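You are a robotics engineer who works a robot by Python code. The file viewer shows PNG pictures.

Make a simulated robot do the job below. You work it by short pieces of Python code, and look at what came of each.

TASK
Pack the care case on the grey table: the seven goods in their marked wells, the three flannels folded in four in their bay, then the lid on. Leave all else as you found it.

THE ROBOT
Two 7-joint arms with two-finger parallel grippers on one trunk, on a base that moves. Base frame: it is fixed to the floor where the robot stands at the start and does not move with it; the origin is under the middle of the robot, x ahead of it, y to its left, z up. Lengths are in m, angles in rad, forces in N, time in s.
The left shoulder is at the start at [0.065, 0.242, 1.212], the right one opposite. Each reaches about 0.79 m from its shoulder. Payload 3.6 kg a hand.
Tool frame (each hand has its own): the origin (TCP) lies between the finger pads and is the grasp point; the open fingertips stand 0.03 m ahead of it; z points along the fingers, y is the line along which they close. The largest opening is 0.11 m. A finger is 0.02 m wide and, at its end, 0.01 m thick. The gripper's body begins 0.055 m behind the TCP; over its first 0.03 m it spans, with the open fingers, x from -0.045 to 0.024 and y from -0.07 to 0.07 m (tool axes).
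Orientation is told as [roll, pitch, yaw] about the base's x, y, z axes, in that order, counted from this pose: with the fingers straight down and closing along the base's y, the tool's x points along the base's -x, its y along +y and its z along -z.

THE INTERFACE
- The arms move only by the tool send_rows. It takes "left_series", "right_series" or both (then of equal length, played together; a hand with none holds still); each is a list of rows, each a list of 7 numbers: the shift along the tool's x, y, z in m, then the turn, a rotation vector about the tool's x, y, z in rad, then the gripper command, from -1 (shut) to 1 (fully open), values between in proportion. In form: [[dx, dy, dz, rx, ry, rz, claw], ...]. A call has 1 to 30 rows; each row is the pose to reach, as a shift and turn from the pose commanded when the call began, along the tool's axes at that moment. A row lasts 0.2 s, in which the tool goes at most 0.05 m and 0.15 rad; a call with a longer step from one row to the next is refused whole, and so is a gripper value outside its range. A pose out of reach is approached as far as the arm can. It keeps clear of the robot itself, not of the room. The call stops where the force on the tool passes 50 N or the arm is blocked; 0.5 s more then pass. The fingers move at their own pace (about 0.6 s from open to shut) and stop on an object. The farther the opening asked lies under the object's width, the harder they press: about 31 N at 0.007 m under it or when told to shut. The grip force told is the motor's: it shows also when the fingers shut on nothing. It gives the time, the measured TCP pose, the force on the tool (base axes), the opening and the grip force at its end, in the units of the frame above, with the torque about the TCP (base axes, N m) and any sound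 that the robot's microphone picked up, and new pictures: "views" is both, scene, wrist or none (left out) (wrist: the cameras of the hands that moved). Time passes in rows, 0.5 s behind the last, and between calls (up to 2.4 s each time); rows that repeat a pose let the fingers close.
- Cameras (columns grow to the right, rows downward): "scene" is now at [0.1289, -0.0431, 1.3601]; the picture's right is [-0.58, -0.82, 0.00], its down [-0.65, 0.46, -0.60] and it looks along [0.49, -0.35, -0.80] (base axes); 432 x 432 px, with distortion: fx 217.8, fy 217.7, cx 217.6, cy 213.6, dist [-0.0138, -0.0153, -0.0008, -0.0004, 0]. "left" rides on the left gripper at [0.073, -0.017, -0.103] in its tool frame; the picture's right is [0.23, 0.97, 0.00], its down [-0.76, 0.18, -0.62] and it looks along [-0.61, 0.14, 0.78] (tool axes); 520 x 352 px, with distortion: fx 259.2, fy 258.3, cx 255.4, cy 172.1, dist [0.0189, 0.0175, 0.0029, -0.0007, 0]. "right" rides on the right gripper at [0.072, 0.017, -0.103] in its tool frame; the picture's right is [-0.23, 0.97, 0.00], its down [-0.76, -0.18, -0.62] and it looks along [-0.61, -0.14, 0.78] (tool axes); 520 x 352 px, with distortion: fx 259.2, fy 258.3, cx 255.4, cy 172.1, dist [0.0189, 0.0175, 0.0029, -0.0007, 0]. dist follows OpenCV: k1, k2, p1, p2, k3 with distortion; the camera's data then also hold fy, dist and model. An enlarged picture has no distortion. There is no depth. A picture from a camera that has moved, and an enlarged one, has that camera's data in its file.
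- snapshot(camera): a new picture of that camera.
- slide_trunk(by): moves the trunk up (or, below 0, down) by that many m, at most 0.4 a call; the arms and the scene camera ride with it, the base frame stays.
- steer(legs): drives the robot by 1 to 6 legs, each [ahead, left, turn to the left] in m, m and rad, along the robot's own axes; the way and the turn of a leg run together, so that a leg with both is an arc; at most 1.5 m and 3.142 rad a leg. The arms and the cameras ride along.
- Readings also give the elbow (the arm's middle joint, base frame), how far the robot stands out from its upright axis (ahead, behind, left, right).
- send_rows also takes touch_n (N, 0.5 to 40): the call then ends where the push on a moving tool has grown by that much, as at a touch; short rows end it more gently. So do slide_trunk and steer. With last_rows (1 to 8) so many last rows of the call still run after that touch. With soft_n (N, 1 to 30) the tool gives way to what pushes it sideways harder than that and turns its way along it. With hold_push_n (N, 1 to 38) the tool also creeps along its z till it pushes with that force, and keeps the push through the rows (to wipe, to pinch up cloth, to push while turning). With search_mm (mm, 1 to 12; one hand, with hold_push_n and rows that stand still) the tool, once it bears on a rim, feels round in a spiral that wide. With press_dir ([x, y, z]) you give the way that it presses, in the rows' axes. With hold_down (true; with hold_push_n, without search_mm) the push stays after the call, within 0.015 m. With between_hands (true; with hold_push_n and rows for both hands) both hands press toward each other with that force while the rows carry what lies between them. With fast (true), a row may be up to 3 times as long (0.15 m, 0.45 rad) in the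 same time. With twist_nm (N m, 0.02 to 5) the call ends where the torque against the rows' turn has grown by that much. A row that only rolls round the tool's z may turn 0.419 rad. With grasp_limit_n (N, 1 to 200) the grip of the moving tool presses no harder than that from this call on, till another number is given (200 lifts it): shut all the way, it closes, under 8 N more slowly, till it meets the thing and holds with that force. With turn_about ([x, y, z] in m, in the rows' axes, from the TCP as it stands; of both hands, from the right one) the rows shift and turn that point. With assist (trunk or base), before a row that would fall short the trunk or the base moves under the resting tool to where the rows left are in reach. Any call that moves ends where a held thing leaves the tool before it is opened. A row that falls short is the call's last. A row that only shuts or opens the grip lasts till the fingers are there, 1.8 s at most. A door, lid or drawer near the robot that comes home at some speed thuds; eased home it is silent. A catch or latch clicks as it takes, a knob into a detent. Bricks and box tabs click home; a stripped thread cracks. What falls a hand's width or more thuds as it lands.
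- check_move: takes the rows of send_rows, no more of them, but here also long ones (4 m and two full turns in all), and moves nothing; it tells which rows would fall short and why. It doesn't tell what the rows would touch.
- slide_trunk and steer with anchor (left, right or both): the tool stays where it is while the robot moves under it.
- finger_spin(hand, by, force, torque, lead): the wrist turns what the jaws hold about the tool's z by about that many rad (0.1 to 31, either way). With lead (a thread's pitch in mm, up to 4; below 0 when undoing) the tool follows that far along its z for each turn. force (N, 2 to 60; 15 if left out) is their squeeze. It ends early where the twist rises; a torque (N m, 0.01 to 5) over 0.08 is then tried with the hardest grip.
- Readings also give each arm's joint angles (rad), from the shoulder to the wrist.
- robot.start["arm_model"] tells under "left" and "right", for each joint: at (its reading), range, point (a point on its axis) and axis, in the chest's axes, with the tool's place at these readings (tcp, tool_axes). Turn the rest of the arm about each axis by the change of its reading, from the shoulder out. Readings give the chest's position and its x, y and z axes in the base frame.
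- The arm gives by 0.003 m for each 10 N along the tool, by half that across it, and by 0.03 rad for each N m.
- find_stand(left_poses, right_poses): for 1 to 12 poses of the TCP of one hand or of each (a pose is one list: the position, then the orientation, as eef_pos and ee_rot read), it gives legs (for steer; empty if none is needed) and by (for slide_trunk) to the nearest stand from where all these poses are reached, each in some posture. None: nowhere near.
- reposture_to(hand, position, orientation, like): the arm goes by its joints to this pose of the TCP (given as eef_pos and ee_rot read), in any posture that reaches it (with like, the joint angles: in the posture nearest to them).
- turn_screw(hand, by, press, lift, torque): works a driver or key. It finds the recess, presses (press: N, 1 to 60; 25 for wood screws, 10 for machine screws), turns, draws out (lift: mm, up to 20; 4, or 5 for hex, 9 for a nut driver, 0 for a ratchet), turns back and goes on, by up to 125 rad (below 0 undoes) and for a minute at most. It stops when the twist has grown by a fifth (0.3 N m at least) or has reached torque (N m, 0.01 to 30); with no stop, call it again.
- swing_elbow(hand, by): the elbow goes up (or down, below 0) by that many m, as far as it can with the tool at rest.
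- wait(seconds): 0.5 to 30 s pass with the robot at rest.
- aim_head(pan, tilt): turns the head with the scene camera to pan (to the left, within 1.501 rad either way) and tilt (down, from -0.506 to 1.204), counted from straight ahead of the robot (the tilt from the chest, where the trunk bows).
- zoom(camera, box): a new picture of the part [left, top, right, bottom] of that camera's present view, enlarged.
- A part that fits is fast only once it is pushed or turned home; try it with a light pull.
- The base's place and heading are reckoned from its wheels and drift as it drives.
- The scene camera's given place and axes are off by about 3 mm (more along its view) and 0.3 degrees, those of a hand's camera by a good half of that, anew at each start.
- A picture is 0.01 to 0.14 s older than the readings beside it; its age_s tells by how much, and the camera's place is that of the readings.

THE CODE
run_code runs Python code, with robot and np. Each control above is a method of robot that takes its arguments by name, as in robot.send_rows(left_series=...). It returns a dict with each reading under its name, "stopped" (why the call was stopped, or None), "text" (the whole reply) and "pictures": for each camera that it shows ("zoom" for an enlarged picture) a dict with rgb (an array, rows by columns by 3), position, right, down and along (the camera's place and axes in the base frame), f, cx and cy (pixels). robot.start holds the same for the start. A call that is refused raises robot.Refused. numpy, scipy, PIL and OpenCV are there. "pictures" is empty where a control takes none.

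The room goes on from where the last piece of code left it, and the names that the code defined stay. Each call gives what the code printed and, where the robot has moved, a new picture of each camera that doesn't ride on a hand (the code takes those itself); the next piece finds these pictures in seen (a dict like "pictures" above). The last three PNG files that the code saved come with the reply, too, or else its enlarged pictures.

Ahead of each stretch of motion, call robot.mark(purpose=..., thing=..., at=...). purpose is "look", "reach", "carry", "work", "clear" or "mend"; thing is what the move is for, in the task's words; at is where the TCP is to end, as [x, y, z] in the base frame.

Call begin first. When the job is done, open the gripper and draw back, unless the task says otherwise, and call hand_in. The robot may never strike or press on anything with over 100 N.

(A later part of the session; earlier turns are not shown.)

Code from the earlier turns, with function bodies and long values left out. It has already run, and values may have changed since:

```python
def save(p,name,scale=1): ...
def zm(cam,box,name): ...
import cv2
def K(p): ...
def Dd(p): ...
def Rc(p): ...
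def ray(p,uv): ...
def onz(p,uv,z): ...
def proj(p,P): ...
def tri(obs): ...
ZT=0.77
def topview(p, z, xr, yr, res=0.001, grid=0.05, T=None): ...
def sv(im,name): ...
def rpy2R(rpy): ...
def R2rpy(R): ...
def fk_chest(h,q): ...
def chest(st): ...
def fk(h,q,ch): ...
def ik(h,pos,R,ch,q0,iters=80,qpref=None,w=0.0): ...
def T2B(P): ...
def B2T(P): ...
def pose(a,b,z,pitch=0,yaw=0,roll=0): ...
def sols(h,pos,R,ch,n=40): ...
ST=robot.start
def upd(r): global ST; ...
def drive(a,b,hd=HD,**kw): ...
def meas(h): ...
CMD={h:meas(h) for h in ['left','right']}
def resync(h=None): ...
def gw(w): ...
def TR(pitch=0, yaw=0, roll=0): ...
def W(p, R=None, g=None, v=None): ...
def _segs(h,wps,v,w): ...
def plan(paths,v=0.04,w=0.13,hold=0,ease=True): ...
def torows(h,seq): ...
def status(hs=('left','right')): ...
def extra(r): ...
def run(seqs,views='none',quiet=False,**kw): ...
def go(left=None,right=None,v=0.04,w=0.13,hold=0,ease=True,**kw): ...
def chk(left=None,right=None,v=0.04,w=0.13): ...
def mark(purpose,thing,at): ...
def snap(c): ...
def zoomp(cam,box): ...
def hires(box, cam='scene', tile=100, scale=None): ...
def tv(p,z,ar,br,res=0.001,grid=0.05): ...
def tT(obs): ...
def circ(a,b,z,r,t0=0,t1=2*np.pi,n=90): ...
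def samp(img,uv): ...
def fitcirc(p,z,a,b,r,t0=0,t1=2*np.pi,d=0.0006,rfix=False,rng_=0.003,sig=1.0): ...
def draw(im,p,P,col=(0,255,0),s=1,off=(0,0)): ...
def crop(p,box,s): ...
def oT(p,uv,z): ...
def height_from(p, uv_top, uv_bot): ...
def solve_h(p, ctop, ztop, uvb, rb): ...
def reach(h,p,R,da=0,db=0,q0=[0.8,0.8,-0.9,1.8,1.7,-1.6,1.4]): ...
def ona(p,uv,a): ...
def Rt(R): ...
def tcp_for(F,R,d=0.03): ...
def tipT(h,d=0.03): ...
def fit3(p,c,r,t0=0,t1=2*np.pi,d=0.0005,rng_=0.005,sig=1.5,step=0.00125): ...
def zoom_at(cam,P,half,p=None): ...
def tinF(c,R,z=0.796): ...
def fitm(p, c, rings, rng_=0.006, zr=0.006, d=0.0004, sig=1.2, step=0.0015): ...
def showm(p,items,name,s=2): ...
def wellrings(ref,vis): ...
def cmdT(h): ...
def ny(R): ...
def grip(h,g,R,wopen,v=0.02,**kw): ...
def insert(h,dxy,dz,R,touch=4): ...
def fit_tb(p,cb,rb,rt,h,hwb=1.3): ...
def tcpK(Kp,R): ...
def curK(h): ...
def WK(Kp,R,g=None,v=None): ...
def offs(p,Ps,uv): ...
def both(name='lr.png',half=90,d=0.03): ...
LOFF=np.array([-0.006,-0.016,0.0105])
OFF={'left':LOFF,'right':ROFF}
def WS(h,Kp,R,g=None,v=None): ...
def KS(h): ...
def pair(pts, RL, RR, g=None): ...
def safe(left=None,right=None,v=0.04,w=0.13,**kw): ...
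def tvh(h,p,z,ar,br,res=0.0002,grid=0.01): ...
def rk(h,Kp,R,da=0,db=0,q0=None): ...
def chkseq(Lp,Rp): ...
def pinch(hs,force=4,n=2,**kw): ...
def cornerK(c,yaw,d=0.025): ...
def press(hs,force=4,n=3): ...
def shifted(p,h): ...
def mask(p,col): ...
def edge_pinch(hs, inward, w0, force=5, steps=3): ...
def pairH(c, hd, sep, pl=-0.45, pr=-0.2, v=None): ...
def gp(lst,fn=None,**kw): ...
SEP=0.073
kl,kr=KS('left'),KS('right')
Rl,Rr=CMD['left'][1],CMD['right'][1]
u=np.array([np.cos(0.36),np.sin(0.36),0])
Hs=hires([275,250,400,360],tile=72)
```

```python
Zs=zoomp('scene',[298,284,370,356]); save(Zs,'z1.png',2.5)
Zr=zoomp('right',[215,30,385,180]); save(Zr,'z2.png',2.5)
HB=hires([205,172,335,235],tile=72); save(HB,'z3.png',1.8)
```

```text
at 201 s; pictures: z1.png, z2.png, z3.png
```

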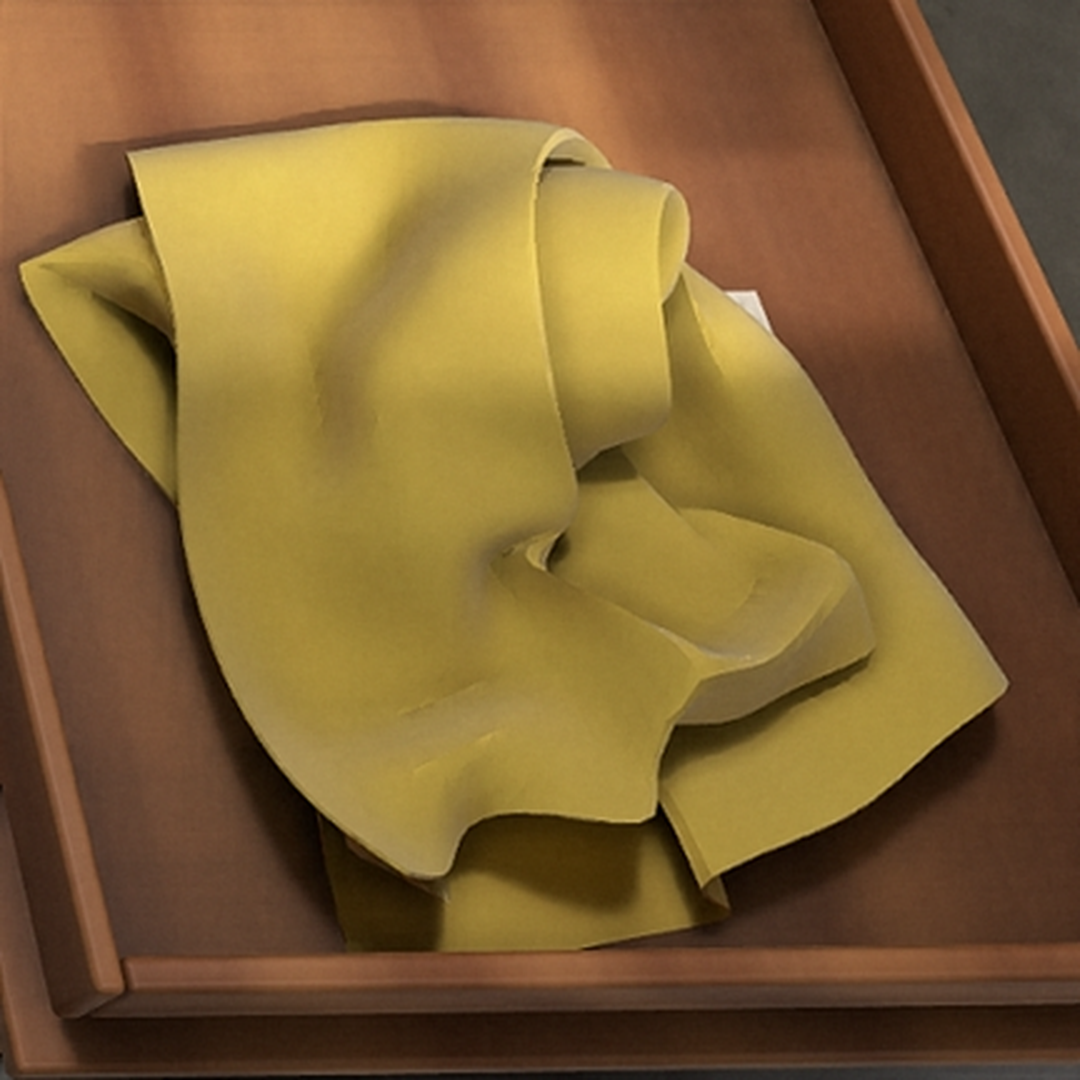

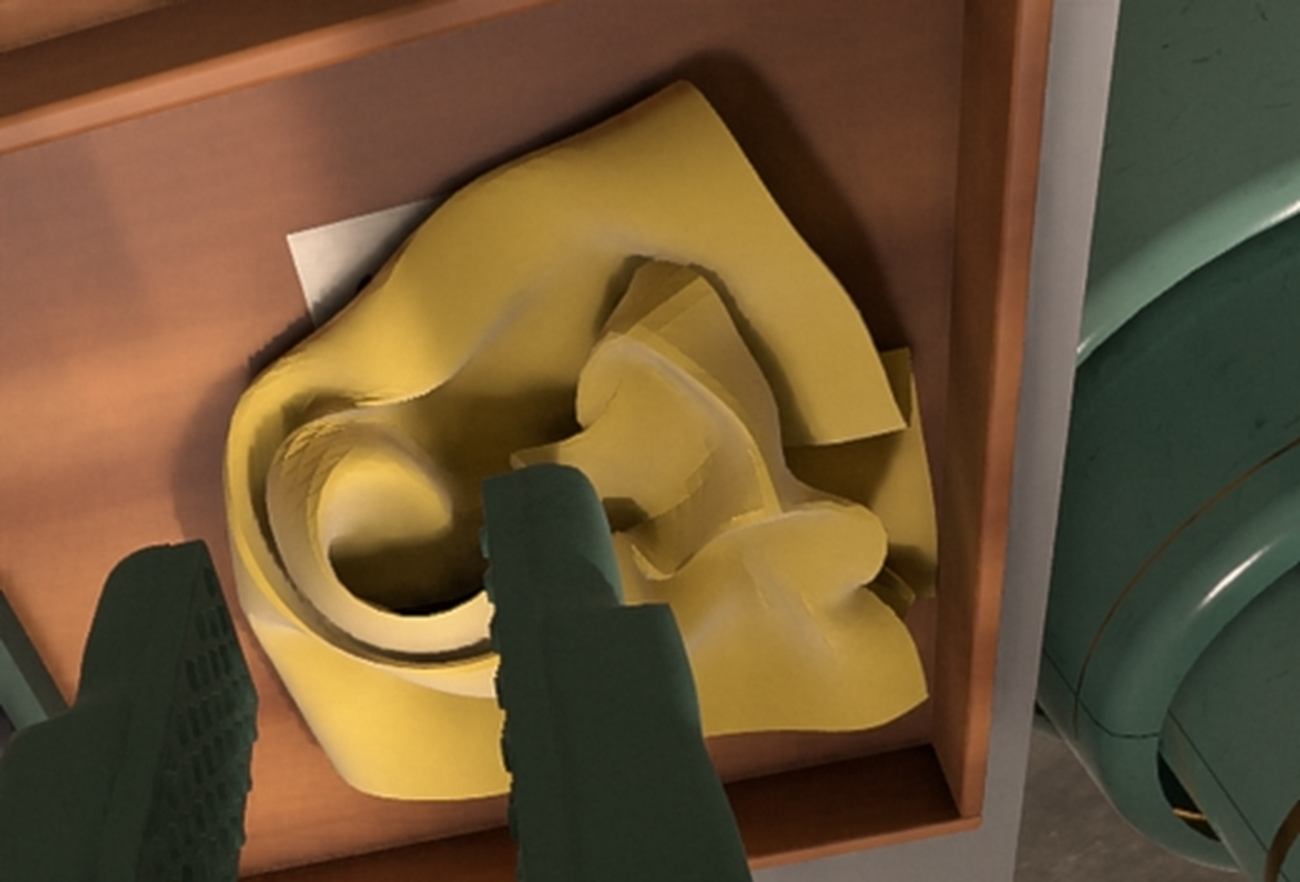

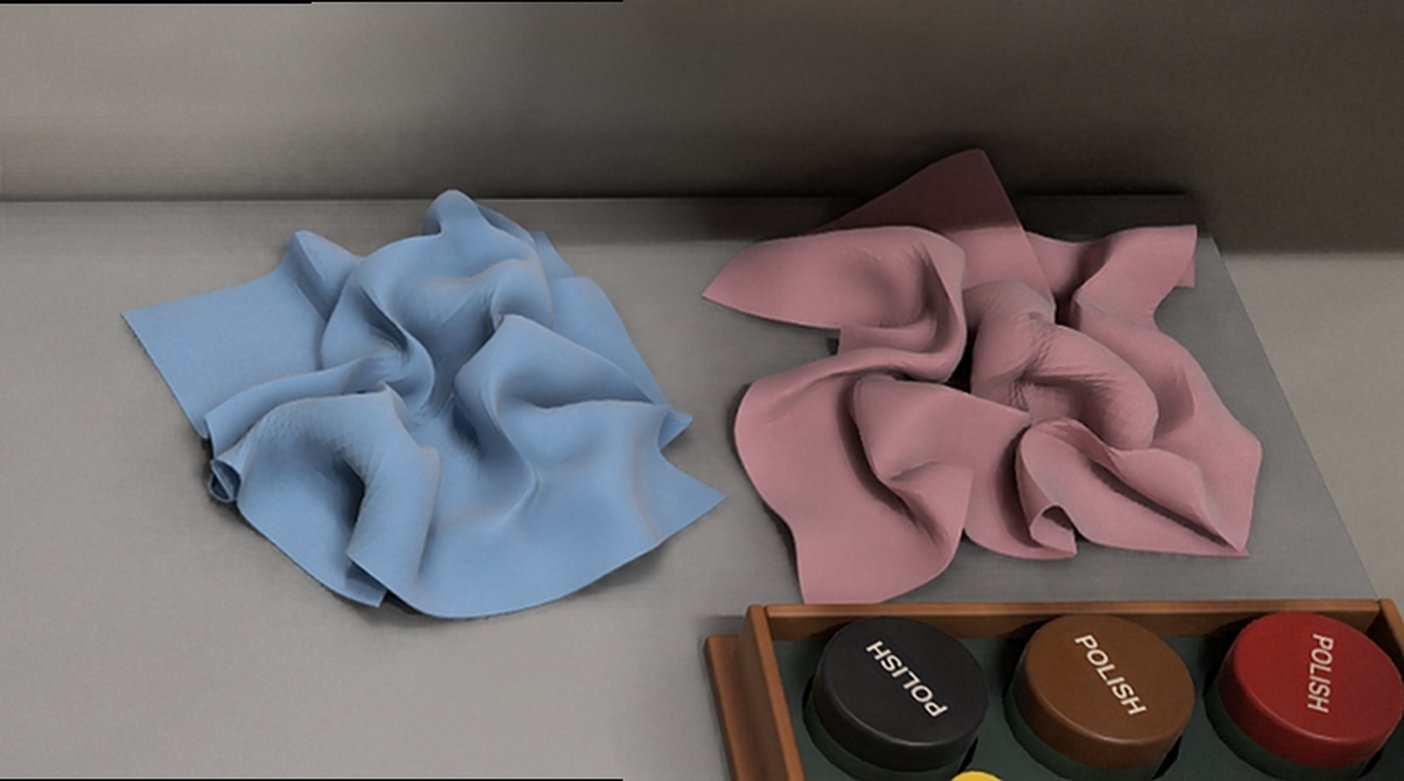

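```python
status()
Zs=zoomp('scene',[298,284,370,356]); Zr=zoomp('right',[215,30,385,180])
X,e=tT([(Zs,(432/2.5,880/2.5)),(shifted(Zr,'right'),(928/2.5,697/2.5))]); print('corner A',X,e)
print('edge bump',tT([(Zs,(650/2.5,820/2.5)),(shifted(Zr,'right'),(880/2.5,525/2.5))]))
da,db=-0.09,-0.04
rk('right',[0.055,-0.445,0.785],TR(-0.3,-0.65),da,db)
rk('left',[-0.02,-0.075,ZT+0.19],TR(-0.1,-0.72),da,db); rk('right',[-0.02,-0.285,ZT+0.19],TR(-0.1,0.72),da,db)
rk('left',[0.04,-0.075,ZT+0.26],TR(-0.1,-0.72),da,db); rk('right',[0.04,-0.285,ZT+0.26],TR(-0.1,0.72),da,db)
rk('left',[0.22,-0.18,ZT],TR(-0.15,-np.pi),da,db,q0=[0.8,0.8,-0.9,1.8,1.7,-1.6,-1.6]); rk('right',[0.09,-0.18,ZT],TR(-0.35,0),da,db)
for a,hh in [(-0.035,0.125),(0.17,0.03)]:
    rk('left',[a,-0.415,ZT+hh],TR(-0.5,-np.pi/2),da,db,q0=[1.3,0,-1.4,1.5,1.7,-1.6,0.5]); rk('right',[a,-0.535,ZT+hh],TR(-0.4,np.pi/2),da,db,q0=[0.8,0.8,-0.9,1.8,1.7,-1.6,0])
```

```text
L T [ 0.1218 -0.1717  0.9107] rpy [-0.004 -0.447 -0.894] F [ 0.2  0.4 -0.1] w 0.0256 gf 0.1 q [ 0.85  0.46 -1.27  2.3   1.24 -1.93  1.27] elb [0.05 0.17 1.  ]
R T [ 0.1175 -0.5573  0.9334] rpy [ 0.002 -0.208  1.572] F [1.  1.5 1.8] w 0.0259 gf 0.2 q [ 1.31  1.58 -1.51  2.2   1.95 -1.4  -0.58] elb [-0.12 -0.74  1.2 ]
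corner A [ 0.0363 -0.4301  0.811 ] [0.003, 0.003]
edge bump (array([ 0.045 , -0.4697,  0.8064]), [0.0026, 0.0026])
right [ 0.054 -0.446  0.83 ] err 0.0000 [ 0.57  0.79 -1.06  2.22  1.24 -2.18  2.55] elb [-0.12 -0.67  1.  ] wr [ 0.01 -0.41  1.01]
left [-0.021 -0.096  1.001] err 0.0343 [ 1.4   0.72 -1.38  2.49  2.08 -2.12  1.82] elb [0.01 0.2  1.14] wr [-0.01 -0.09  1.19]
right [-0.017 -0.281  1.004] err 0.0001 [ 1.51  0.42 -1.48  2.41  2.06 -2.06  1.95] elb [ 0.06 -0.57  1.16] wr [-0.03 -0.29  1.19]
left [ 0.039 -0.096  1.071] err 0.0001 [ 1.61  0.72 -1.29  2.36  2.34 -2.13  1.65] elb [0.02 0.2  1.2 ] wr [ 0.02 -0.08  1.26]
right [ 0.043 -0.281  1.074] err 0.0001 [ 1.68  0.45 -1.37  2.21  2.3  -2.08  1.75] elb [ 0.06 -0.58  1.21] wr [ 0.03 -0.29  1.26]
left [ 0.209 -0.196  0.812] err 0.0000 [ 1.09  0.04 -1.18  0.96  1.62 -1.94 -1.68] elb [ 0.03 -0.    1.04] wr [ 0.24 -0.2   1.  ]
right [ 0.087 -0.181  0.815] err 0.0001 [ 0.77  0.07 -1.33  1.69  1.01 -2.08  2.06] elb [-0.04 -0.46  0.96] wr [ 0.02 -0.18  0.99]
left [-0.041 -0.425  0.937] err 0.0000 [ 1.15 -0.14 -1.54  1.82  1.37 -1.57  0.79] elb [ 0.03 -0.06  1.05] wr [-0.04 -0.33  1.1 ]
right [-0.037 -0.538  0.94 ] err 0.0000 [ 0.8   1.72 -1.15  2.43  1.91 -1.07 -0.67] elb [-0.24 -0.78  1.23] wr [-0.04 -0.61  1.12]
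left [ 0.164 -0.425  0.842] err 0.0000 [ 1.14 -0.25 -1.4   0.88  1.54 -1.19 -0.21] elb [ 0.02 -0.09  1.06] wr [ 0.16 -0.33  1.01]
right [ 0.168 -0.538  0.845] err 0.0001 [ 0.71  0.92 -0.74  1.55  1.9  -1.63 -0.72] elb [-0.1  -0.7   1.05] wr [ 0.17 -0.61  1.02]
at 201 s; pictures: 567_zoom.png, 568_zoom.png
```

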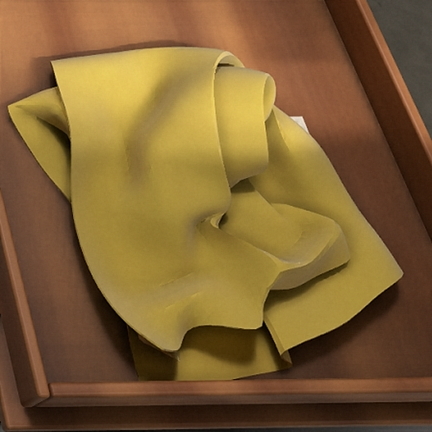

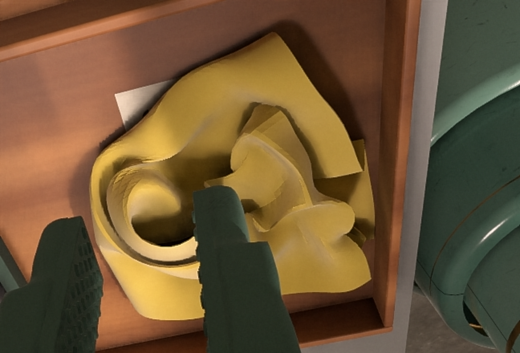

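```python
mark("mend","yellow flannel (stand for refolding)",[0.0,-0.62,0.93])
r=upd(robot.steer(legs=[[-0.12,-0.06,0.0]])); extra(r); resync(); status()
print(B2T(ST['chest position']),ST['robot x, y, heading'])
H5=hires([140,160,345,305],tile=72); save(H5,'z1.png')
sv(tv(H5,ZT+0.008,(-0.03,0.45),(-0.62,0.03),0.0005,0.05),'t.png')
```

```text
L T [ 0.0008 -0.2326  0.9104] rpy [-0.001 -0.445 -0.896] F [-0.1  0.5  0.2] w 0.0256 gf 0.1 q [ 0.85  0.46 -1.27  2.3   1.24 -1.93  1.27] elb [-0.07  0.11  1.  ]
R T [-0.0031 -0.6183  0.9333] rpy [ 0.002 -0.208  1.572] F [1.  1.2 2. ] w 0.0259 gf 0.1 q [ 1.31  1.58 -1.51  2.2   1.95 -1.4  -0.58] elb [-0.24 -0.8   1.2 ]
[-0.286  -0.2469  1.2125] [0.0303, -0.2227, 0.28]
at 203 s; pictures: scene, z1.png, t.png
```

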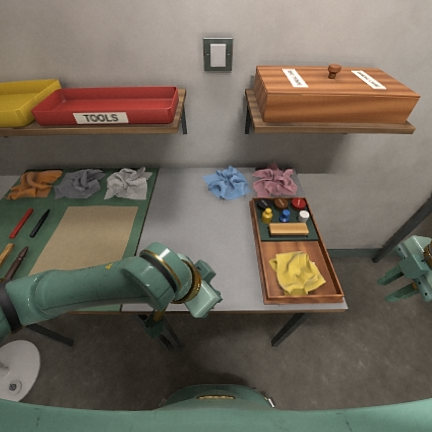

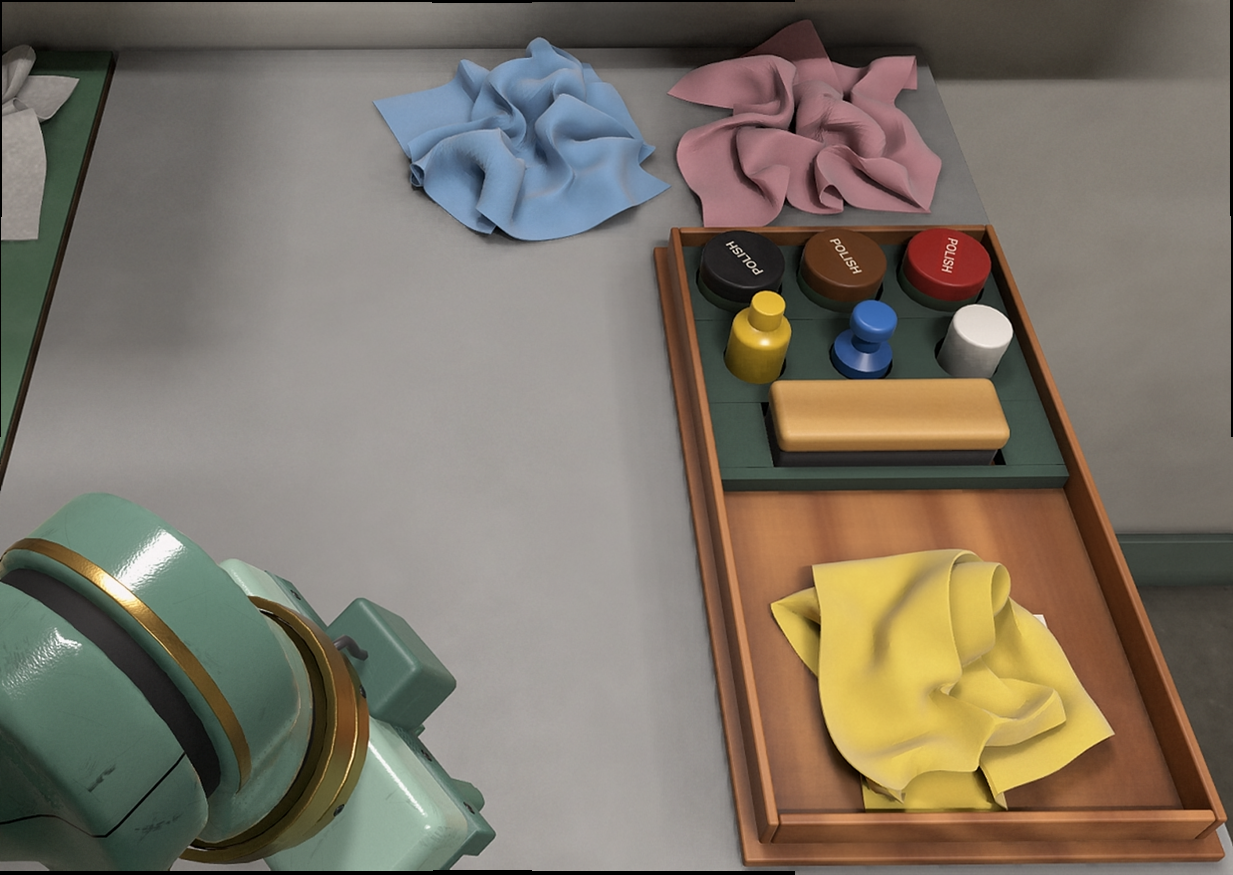

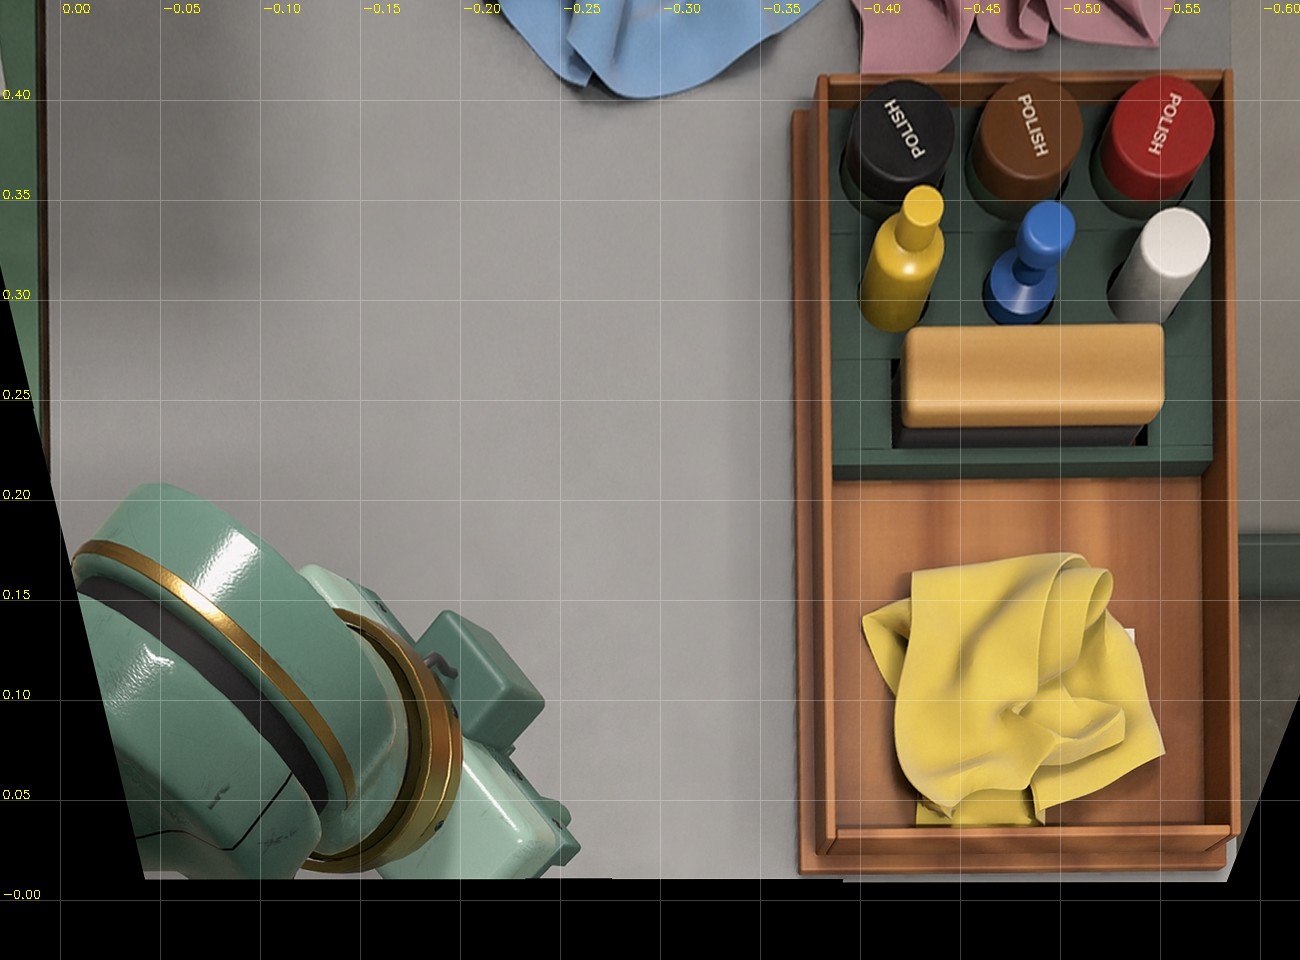

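```python
RA=TR(-0.35,-0.7)
ka=np.array([0.053,-0.445,ZT+0.058])
mark("mend","yellow flannel's top corner",tcpK(ka+LOFF-[0,0,0.045],RA))
safe(left=[WS('left',[0.04,-0.40,ZT+0.08],RA,gw(0.036)),WS('left',ka,RA,gw(0.036),0.02)],v=0.035)
ZL=zoom_at('left',tipT('left')-[0,0,0.02],110); save(ZL,'z1.png',2)
print(B2T(ZL['position'])-LOFF)
im=cv2.resize(ZL['rgb'],None,fx=2,fy=2,interpolation=cv2.INTER_CUBIC)
def footprint(im,p,h,Kp,R,w,s=2,col=(255,0,0)):
    t=T2B(tcpK(np.array(Kp)+OFF[h],R))
    for sg in (-1,1):
        draw(im,p,t+np.array([[0.01,sg*w/2,0.03],[-0.01,sg*w/2,0.03],[-0.01,sg*(w/2+0.01),0.03],[0.01,sg*(w/2+0.01),0.03],[0.01,sg*w/2,0.03]])@R.T,col,s)
footprint(im,ZL,'left',[0.053,-0.445,0.805],RA,0.036); footprint(im,ZL,'left',[0.053,-0.445,0.782],RA,0.036,col=(0,0,255))
sv(im,'z1.png')
```

```text
CHECK 9 rows: every row is in reach
L T [ 0.0463 -0.4609  0.8708] rpy [ 0.002 -0.347 -0.702] F [ 0.5  0.5 -0.2] w 0.0358 gf 0.0 q [ 0.96 -0.34 -1.37  1.28  1.08 -1.8   1.32] elb [-0.05 -0.14  1.02]
  >> left joints allow a turn about the tool's z of: [4.363, -0.524]
[-0.036  -0.3911  0.932 ]
at 206 s; pictures: scene, z1.png
```

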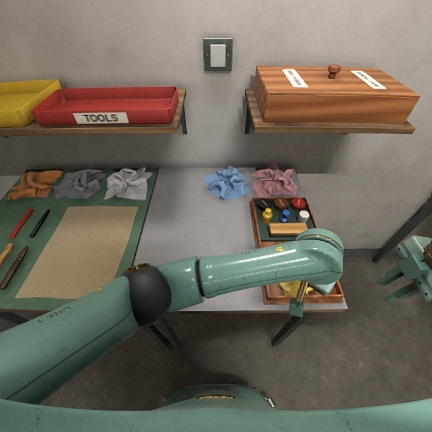

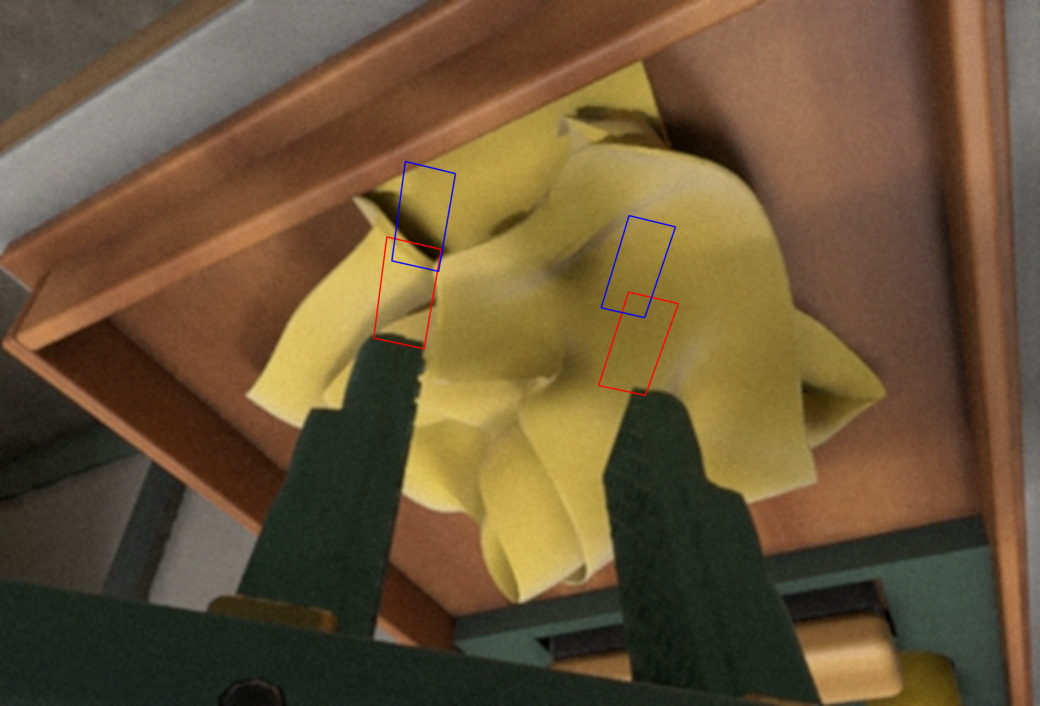

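```python
P=oT(shifted(ZL,'left'),[(610/2,235/2),(575/2,150/2)],0.803); print(P)
ka=np.r_[P[0][:2],0.785]
mark("mend","yellow flannel's top corner",tcpK(ka+LOFF,RA))
r=go(left=[WS('left',ka+[0,0,0.025],RA,gw(0.026)),WS('left',ka,RA,gw(0.026))],v=0.012)
r=pinch(['left'],force=3.5,n=4)
ZL=zoom_at('left',tipT('left'),110); save(ZL,'z1.png',2)
```

```text
[[ 0.0531 -0.4301  0.803 ]
 [ 0.0356 -0.429   0.803 ]]
L T [ 0.0465 -0.446   0.8276] rpy [ 0.002 -0.347 -0.702] F [-0.1  0.3  0.7] w 0.0256 gf 0.1 q [ 0.9  -0.28 -1.42  1.26  1.   -1.67  1.26] elb [-0.06 -0.12  1.01]
  >> left joints allow a turn about the tool's z of: [4.538, -0.698]
L T [ 0.0454 -0.4461  0.8274] rpy [-0.003 -0.352 -0.704] F [-0.4 -0.6  4.7] w 0.0038 gf 28.7 q [ 0.9  -0.28 -1.42  1.27  0.99 -1.66  1.26] elb [-0.06 -0.12  1.  ]
  >> left joints allow a turn about the tool's z of: [4.538, -0.698]
left K [ 0.0521 -0.4308  0.0153]
at 211 s; pictures: scene, z1.png
```

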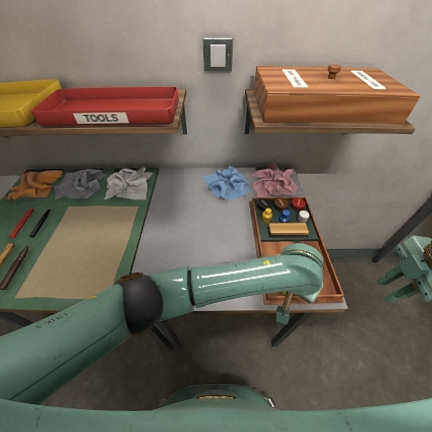

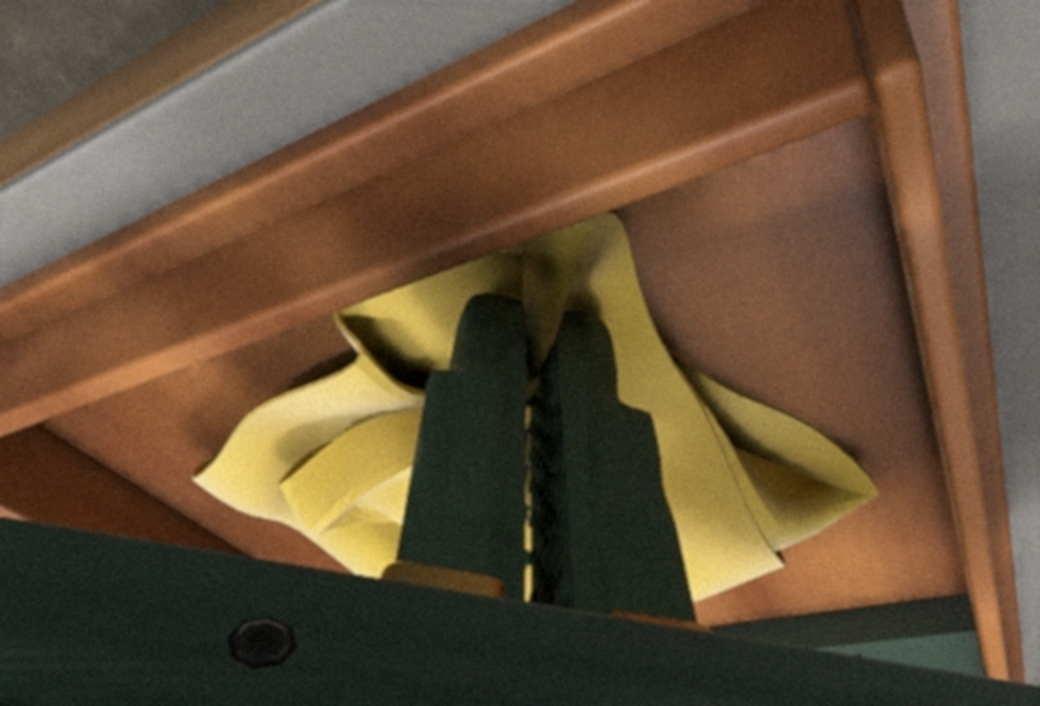

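```python
RH=TR(-0.9,-1.1)
mark("mend","yellow flannel (out of the bay, hanging)",tcpK([0.12,-0.19,1.16],RH))
safe(left=[WS('left',[0.075,-0.43,ZT+0.12],TR(-0.5,-0.8),v=0.025),WS('left',[0.09,-0.40,ZT+0.27],TR(-0.75,-1.0)),WS('left',[0.11,-0.31,ZT+0.36],RH),WS('left',[0.12,-0.17,ZT+0.385],RH)],v=0.03)
Z=zoomp('scene',[150,130,320,300]); save(Z,'z1.png',2)
both(half=170)
```

```text
CHECK 20 rows: every row is in reach
L T [ 0.1051 -0.1706  1.192 ] rpy [-0.    -0.899 -1.093] F [0.1 0.1 0. ] w 0.0035 gf 27.9 q [ 1.18  0.57 -0.55  2.22  1.94 -1.85  0.82] elb [-0.02  0.15  1.1 ]
  >> left joints allow a turn about the tool's z of: [4.189, -2.269]
at 216 s; pictures: scene, z1.png, lr.png
```

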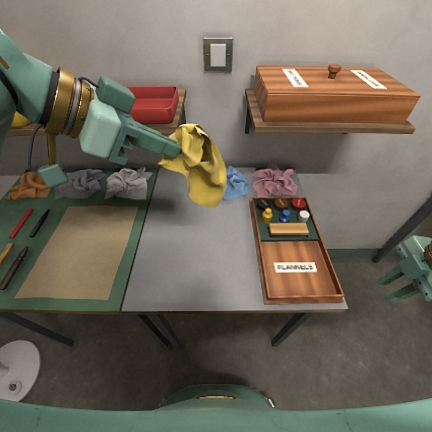

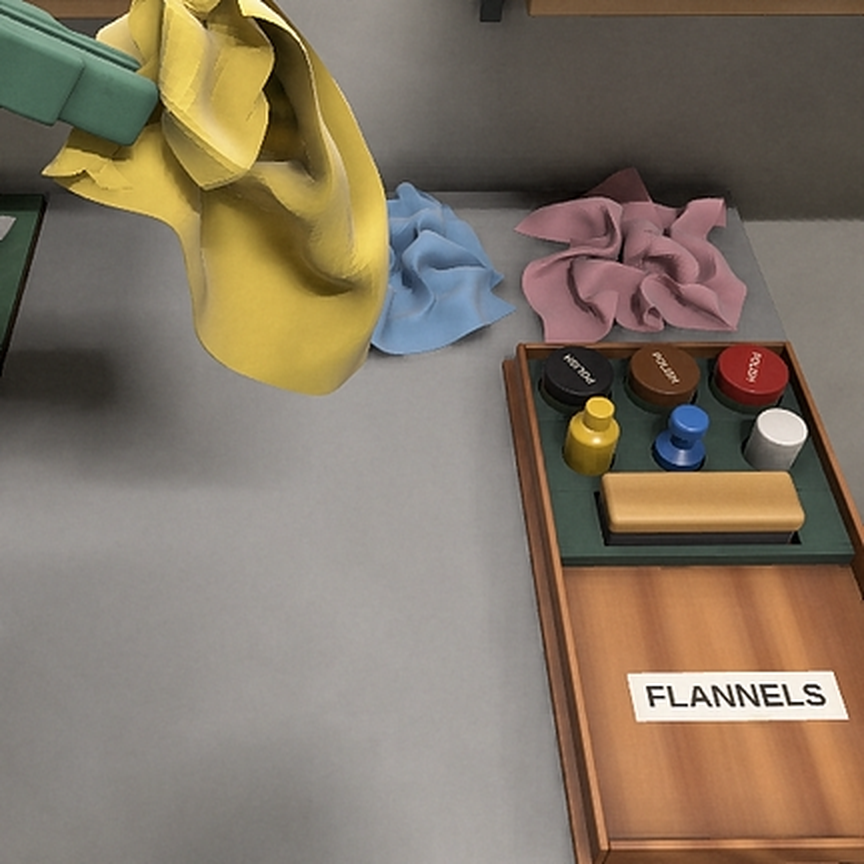

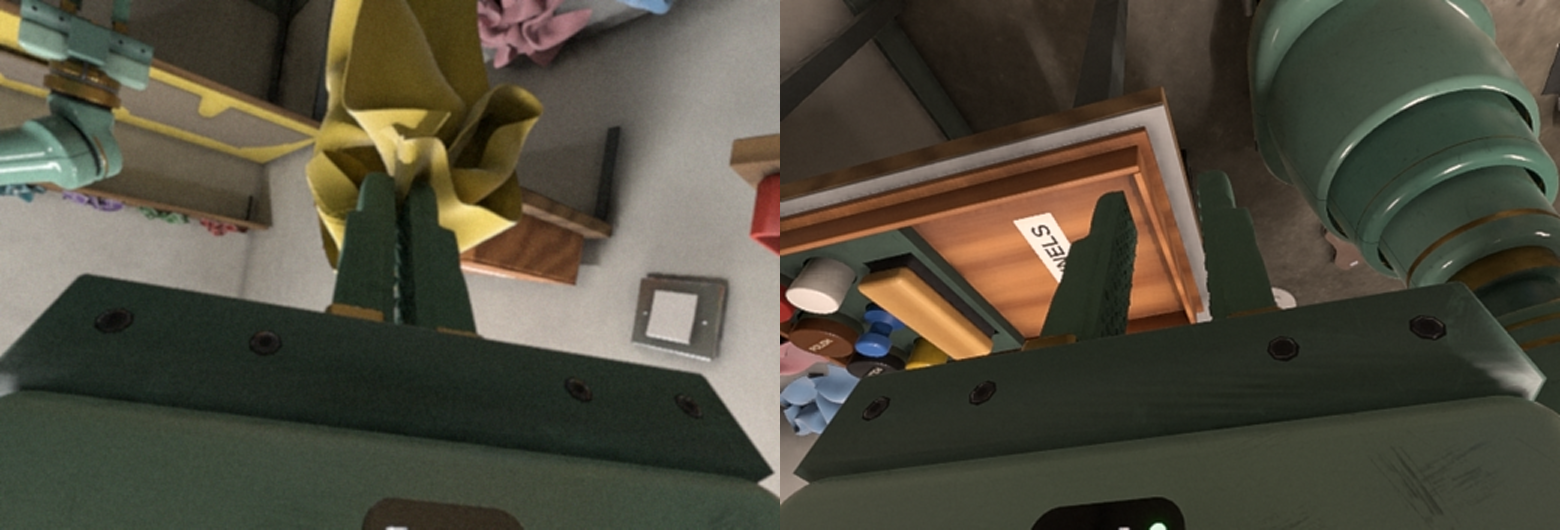

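```python
Z=zoomp('scene',[148,115,248,215]); save(Z,'z1.png',2.5)
ZL=zoomp('left',[150,0,410,176]); save(ZL,'z2.png',2.5)
```

```text
at 216 s; pictures: z1.png, z2.png
```

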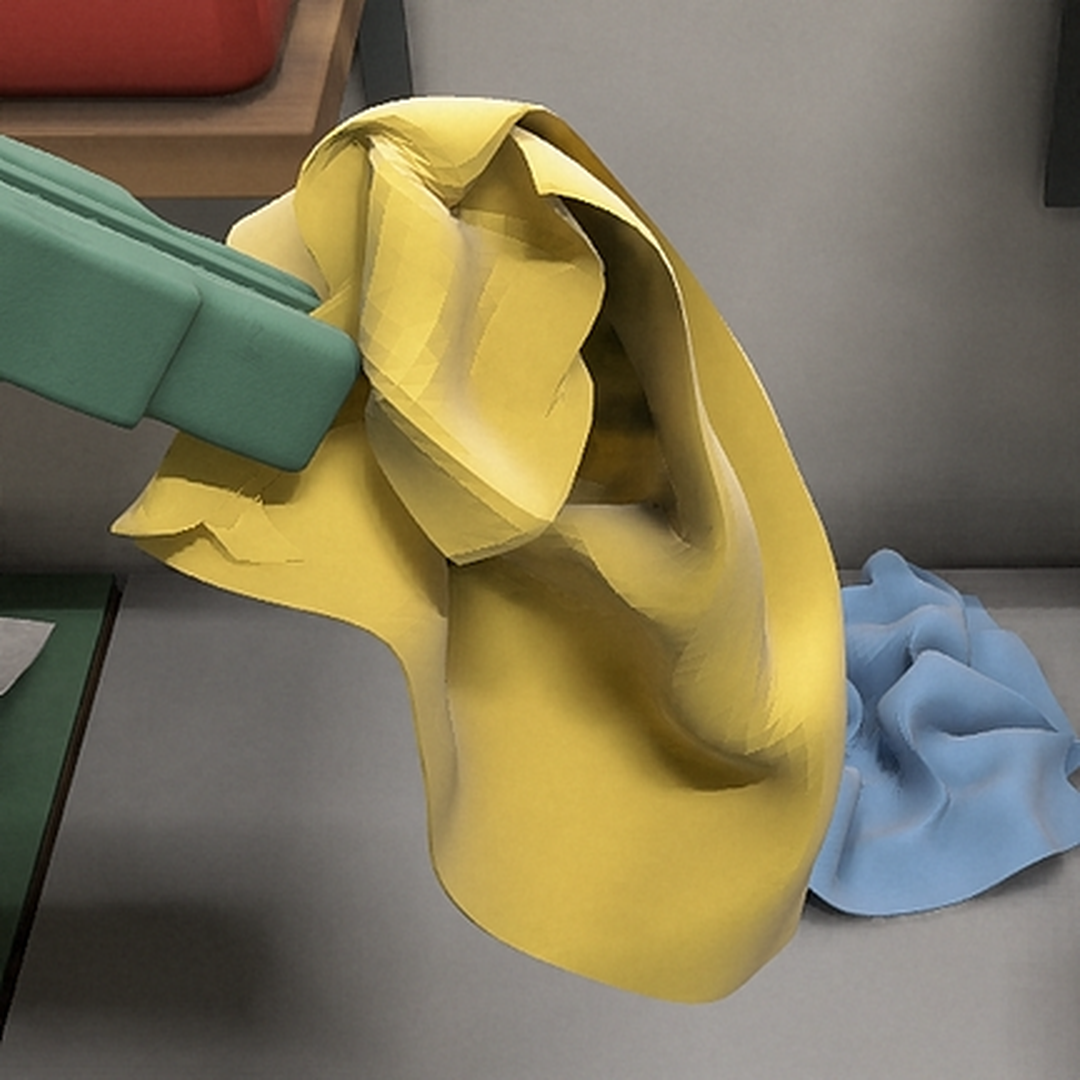

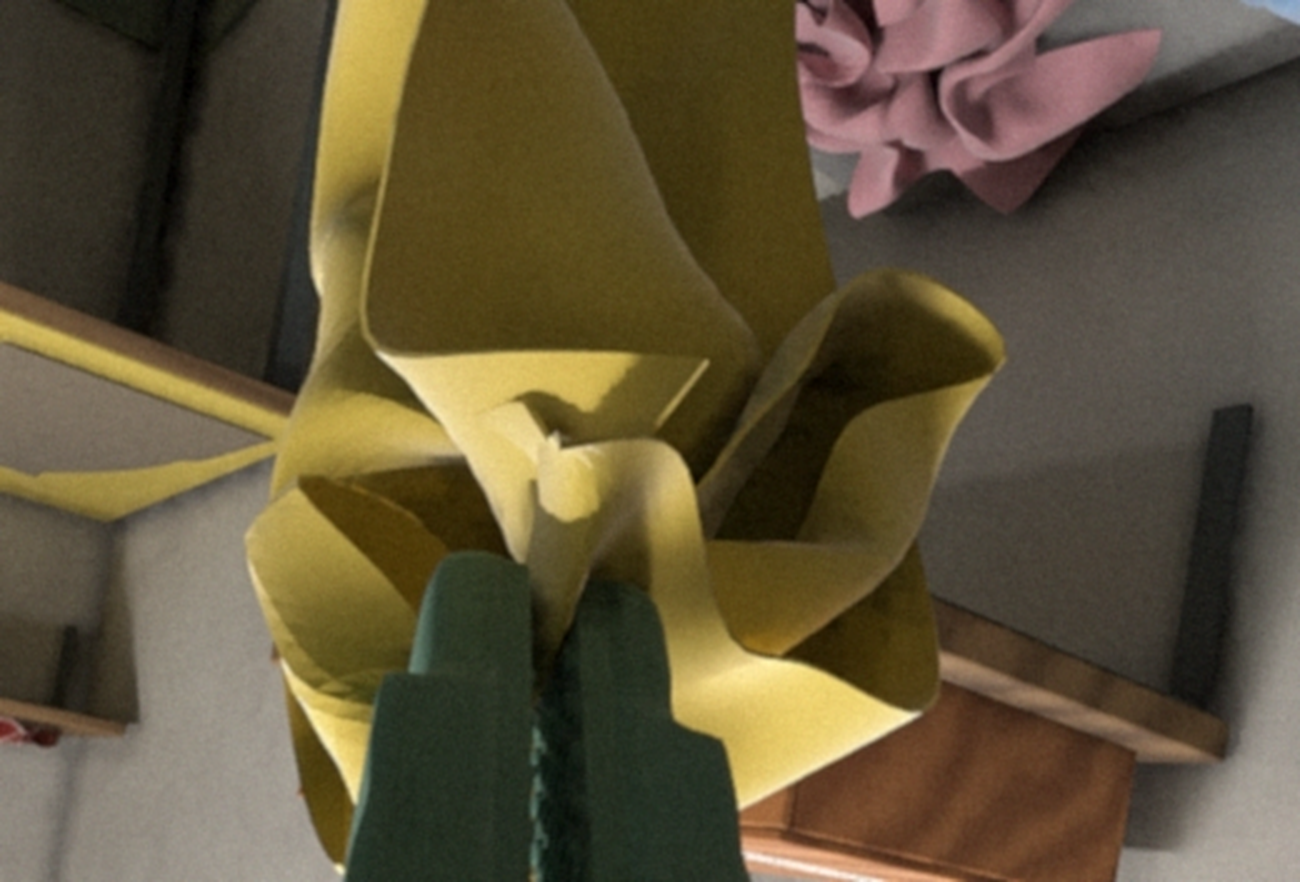

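```python
RV=TR(-0.95,1.3)
mark("reach","yellow flannel's free corner",tcpK([0.08,-0.36,1.08],RV))
safe(right=[WS('right',[0.05,-0.50,ZT+0.24],TR(-0.6,1.45),gw(0.06)),WS('right',[0.07,-0.38,ZT+0.32],RV,gw(0.07))],v=0.035)
R_=snap('right'); save(R_,'r.png',2)
ZR=zoom_at('right',np.array([0.13,-0.20,1.07]),110); save(ZR,'z2.png',2.5)
Z=zoomp('scene',[148,115,248,215]); save(Z,'z1.png',2)
```

```text
CHECK 10 rows: every row is in reach
R T [ 0.0624 -0.3982  1.1284] rpy [ 0.006 -0.946  1.295] F [ 2.3 -0.9  0. ] w 0.0691 gf 0.1 q [ 1.52  1.27 -1.26  2.32  2.17 -0.93 -0.11] elb [-0.15 -0.78  1.2 ]
  >> right joints allow a turn about the tool's z of: [3.316, -2.967]
at 219 s; pictures: scene, r.png, z2.png, z1.png
```

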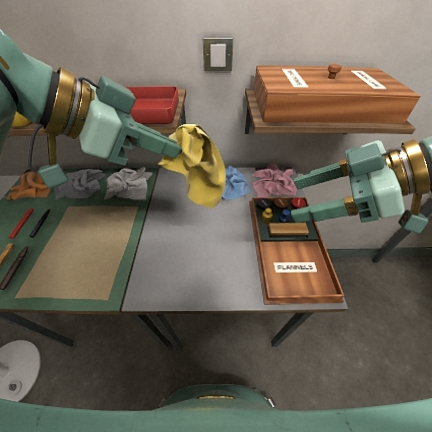

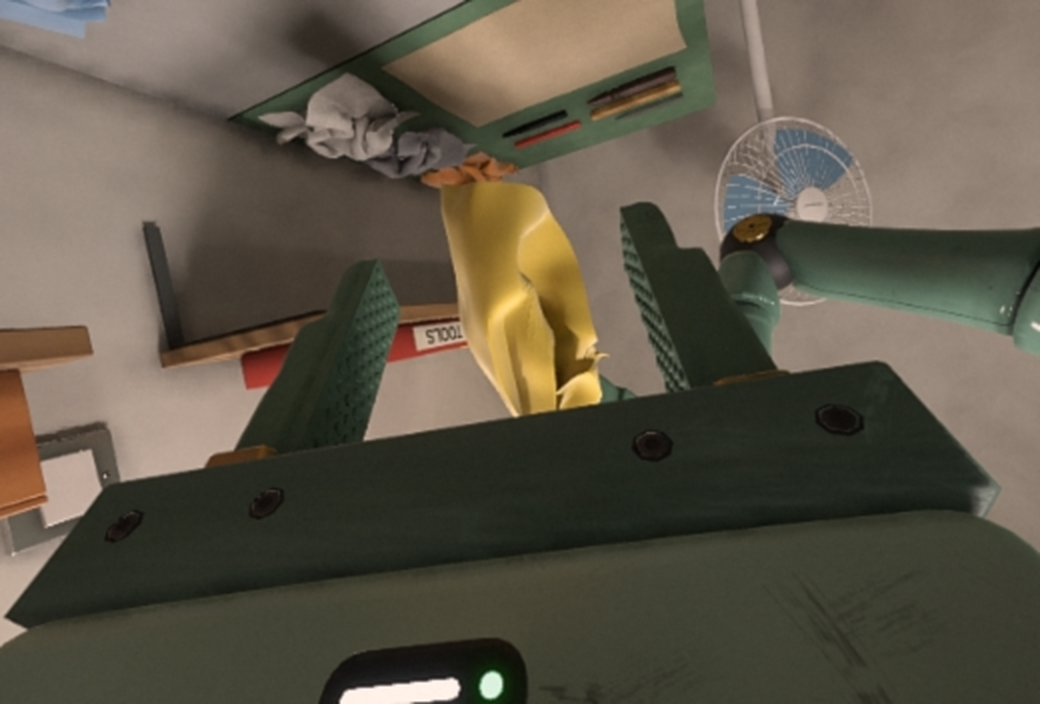

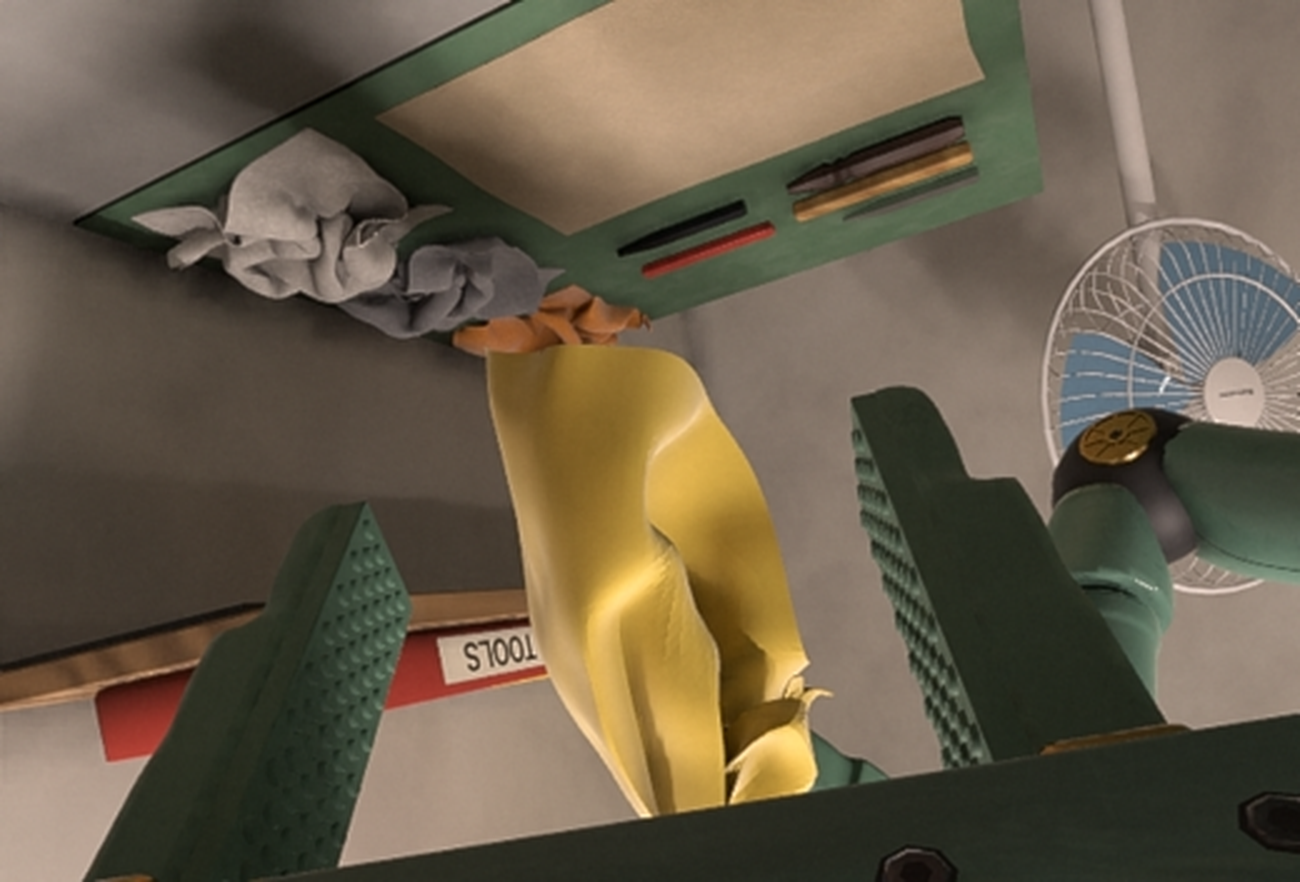

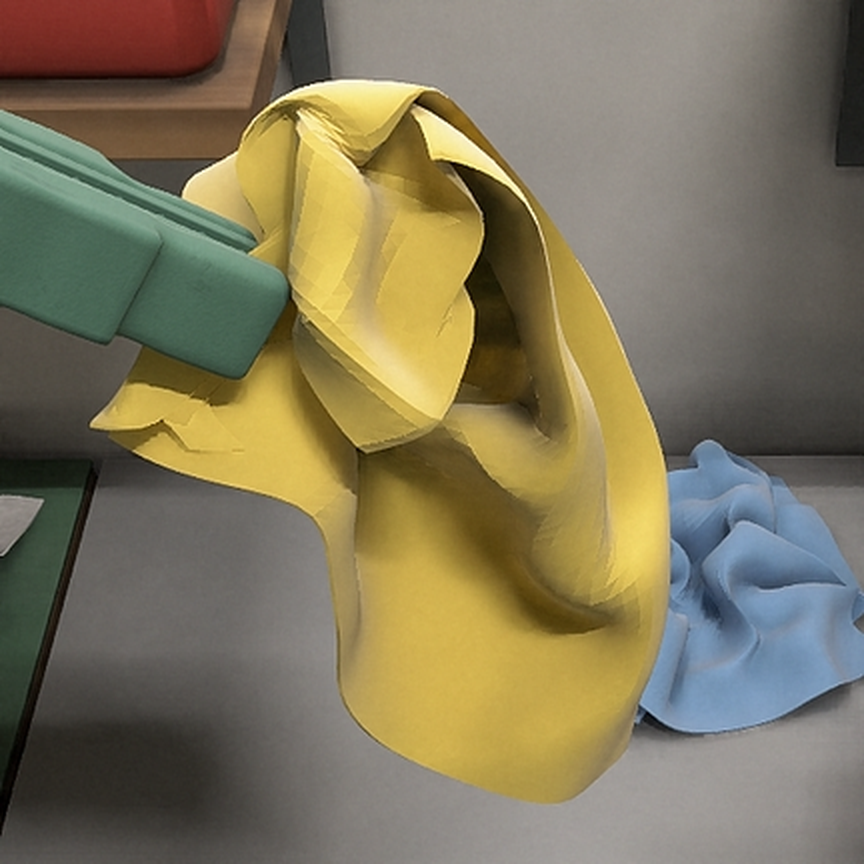

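```python
ZRs=shifted(ZR,'right')
def epi(pA,uvA,pB,im,s,d0=0.15,d1=0.6,col=(255,0,0)):
    d=ray(pA,uvA)[0]; P=np.array(pA['position'])+np.linspace(d0,d1,40)[:,None]*d
    draw(im,pB,P,col,s)
Z2=zoomp('scene',[180,160,240,220]); im=cv2.resize(Z2['rgb'],None,fx=2.3,fy=2.3,interpolation=cv2.INTER_CUBIC)
for uv,col in [((490,352),(255,0,0)),((600,347),(0,255,0)),((680,358),(0,0,255)),((745,455),(255,0,255)),((515,530),(0,255,255))]:
    epi(ZRs,np.array(uv)/2.5,Z2,im,2.3,col=col)
sv(im,'z1.png')
print(tT([(Z,(640/2,719/2)),(ZRs,(490/2.5,352/2.5))]), tT([(Z,(555/2,802/2)),(ZRs,(670/2.5,352/2.5))]))
```

```text
(array([ 0.152 , -0.2563,  1.0322]), [0.0, 0.0]) (array([ 0.1095, -0.2356,  1.0432]), [0.0028, 0.0028])
at 219 s; pictures: z1.png
```

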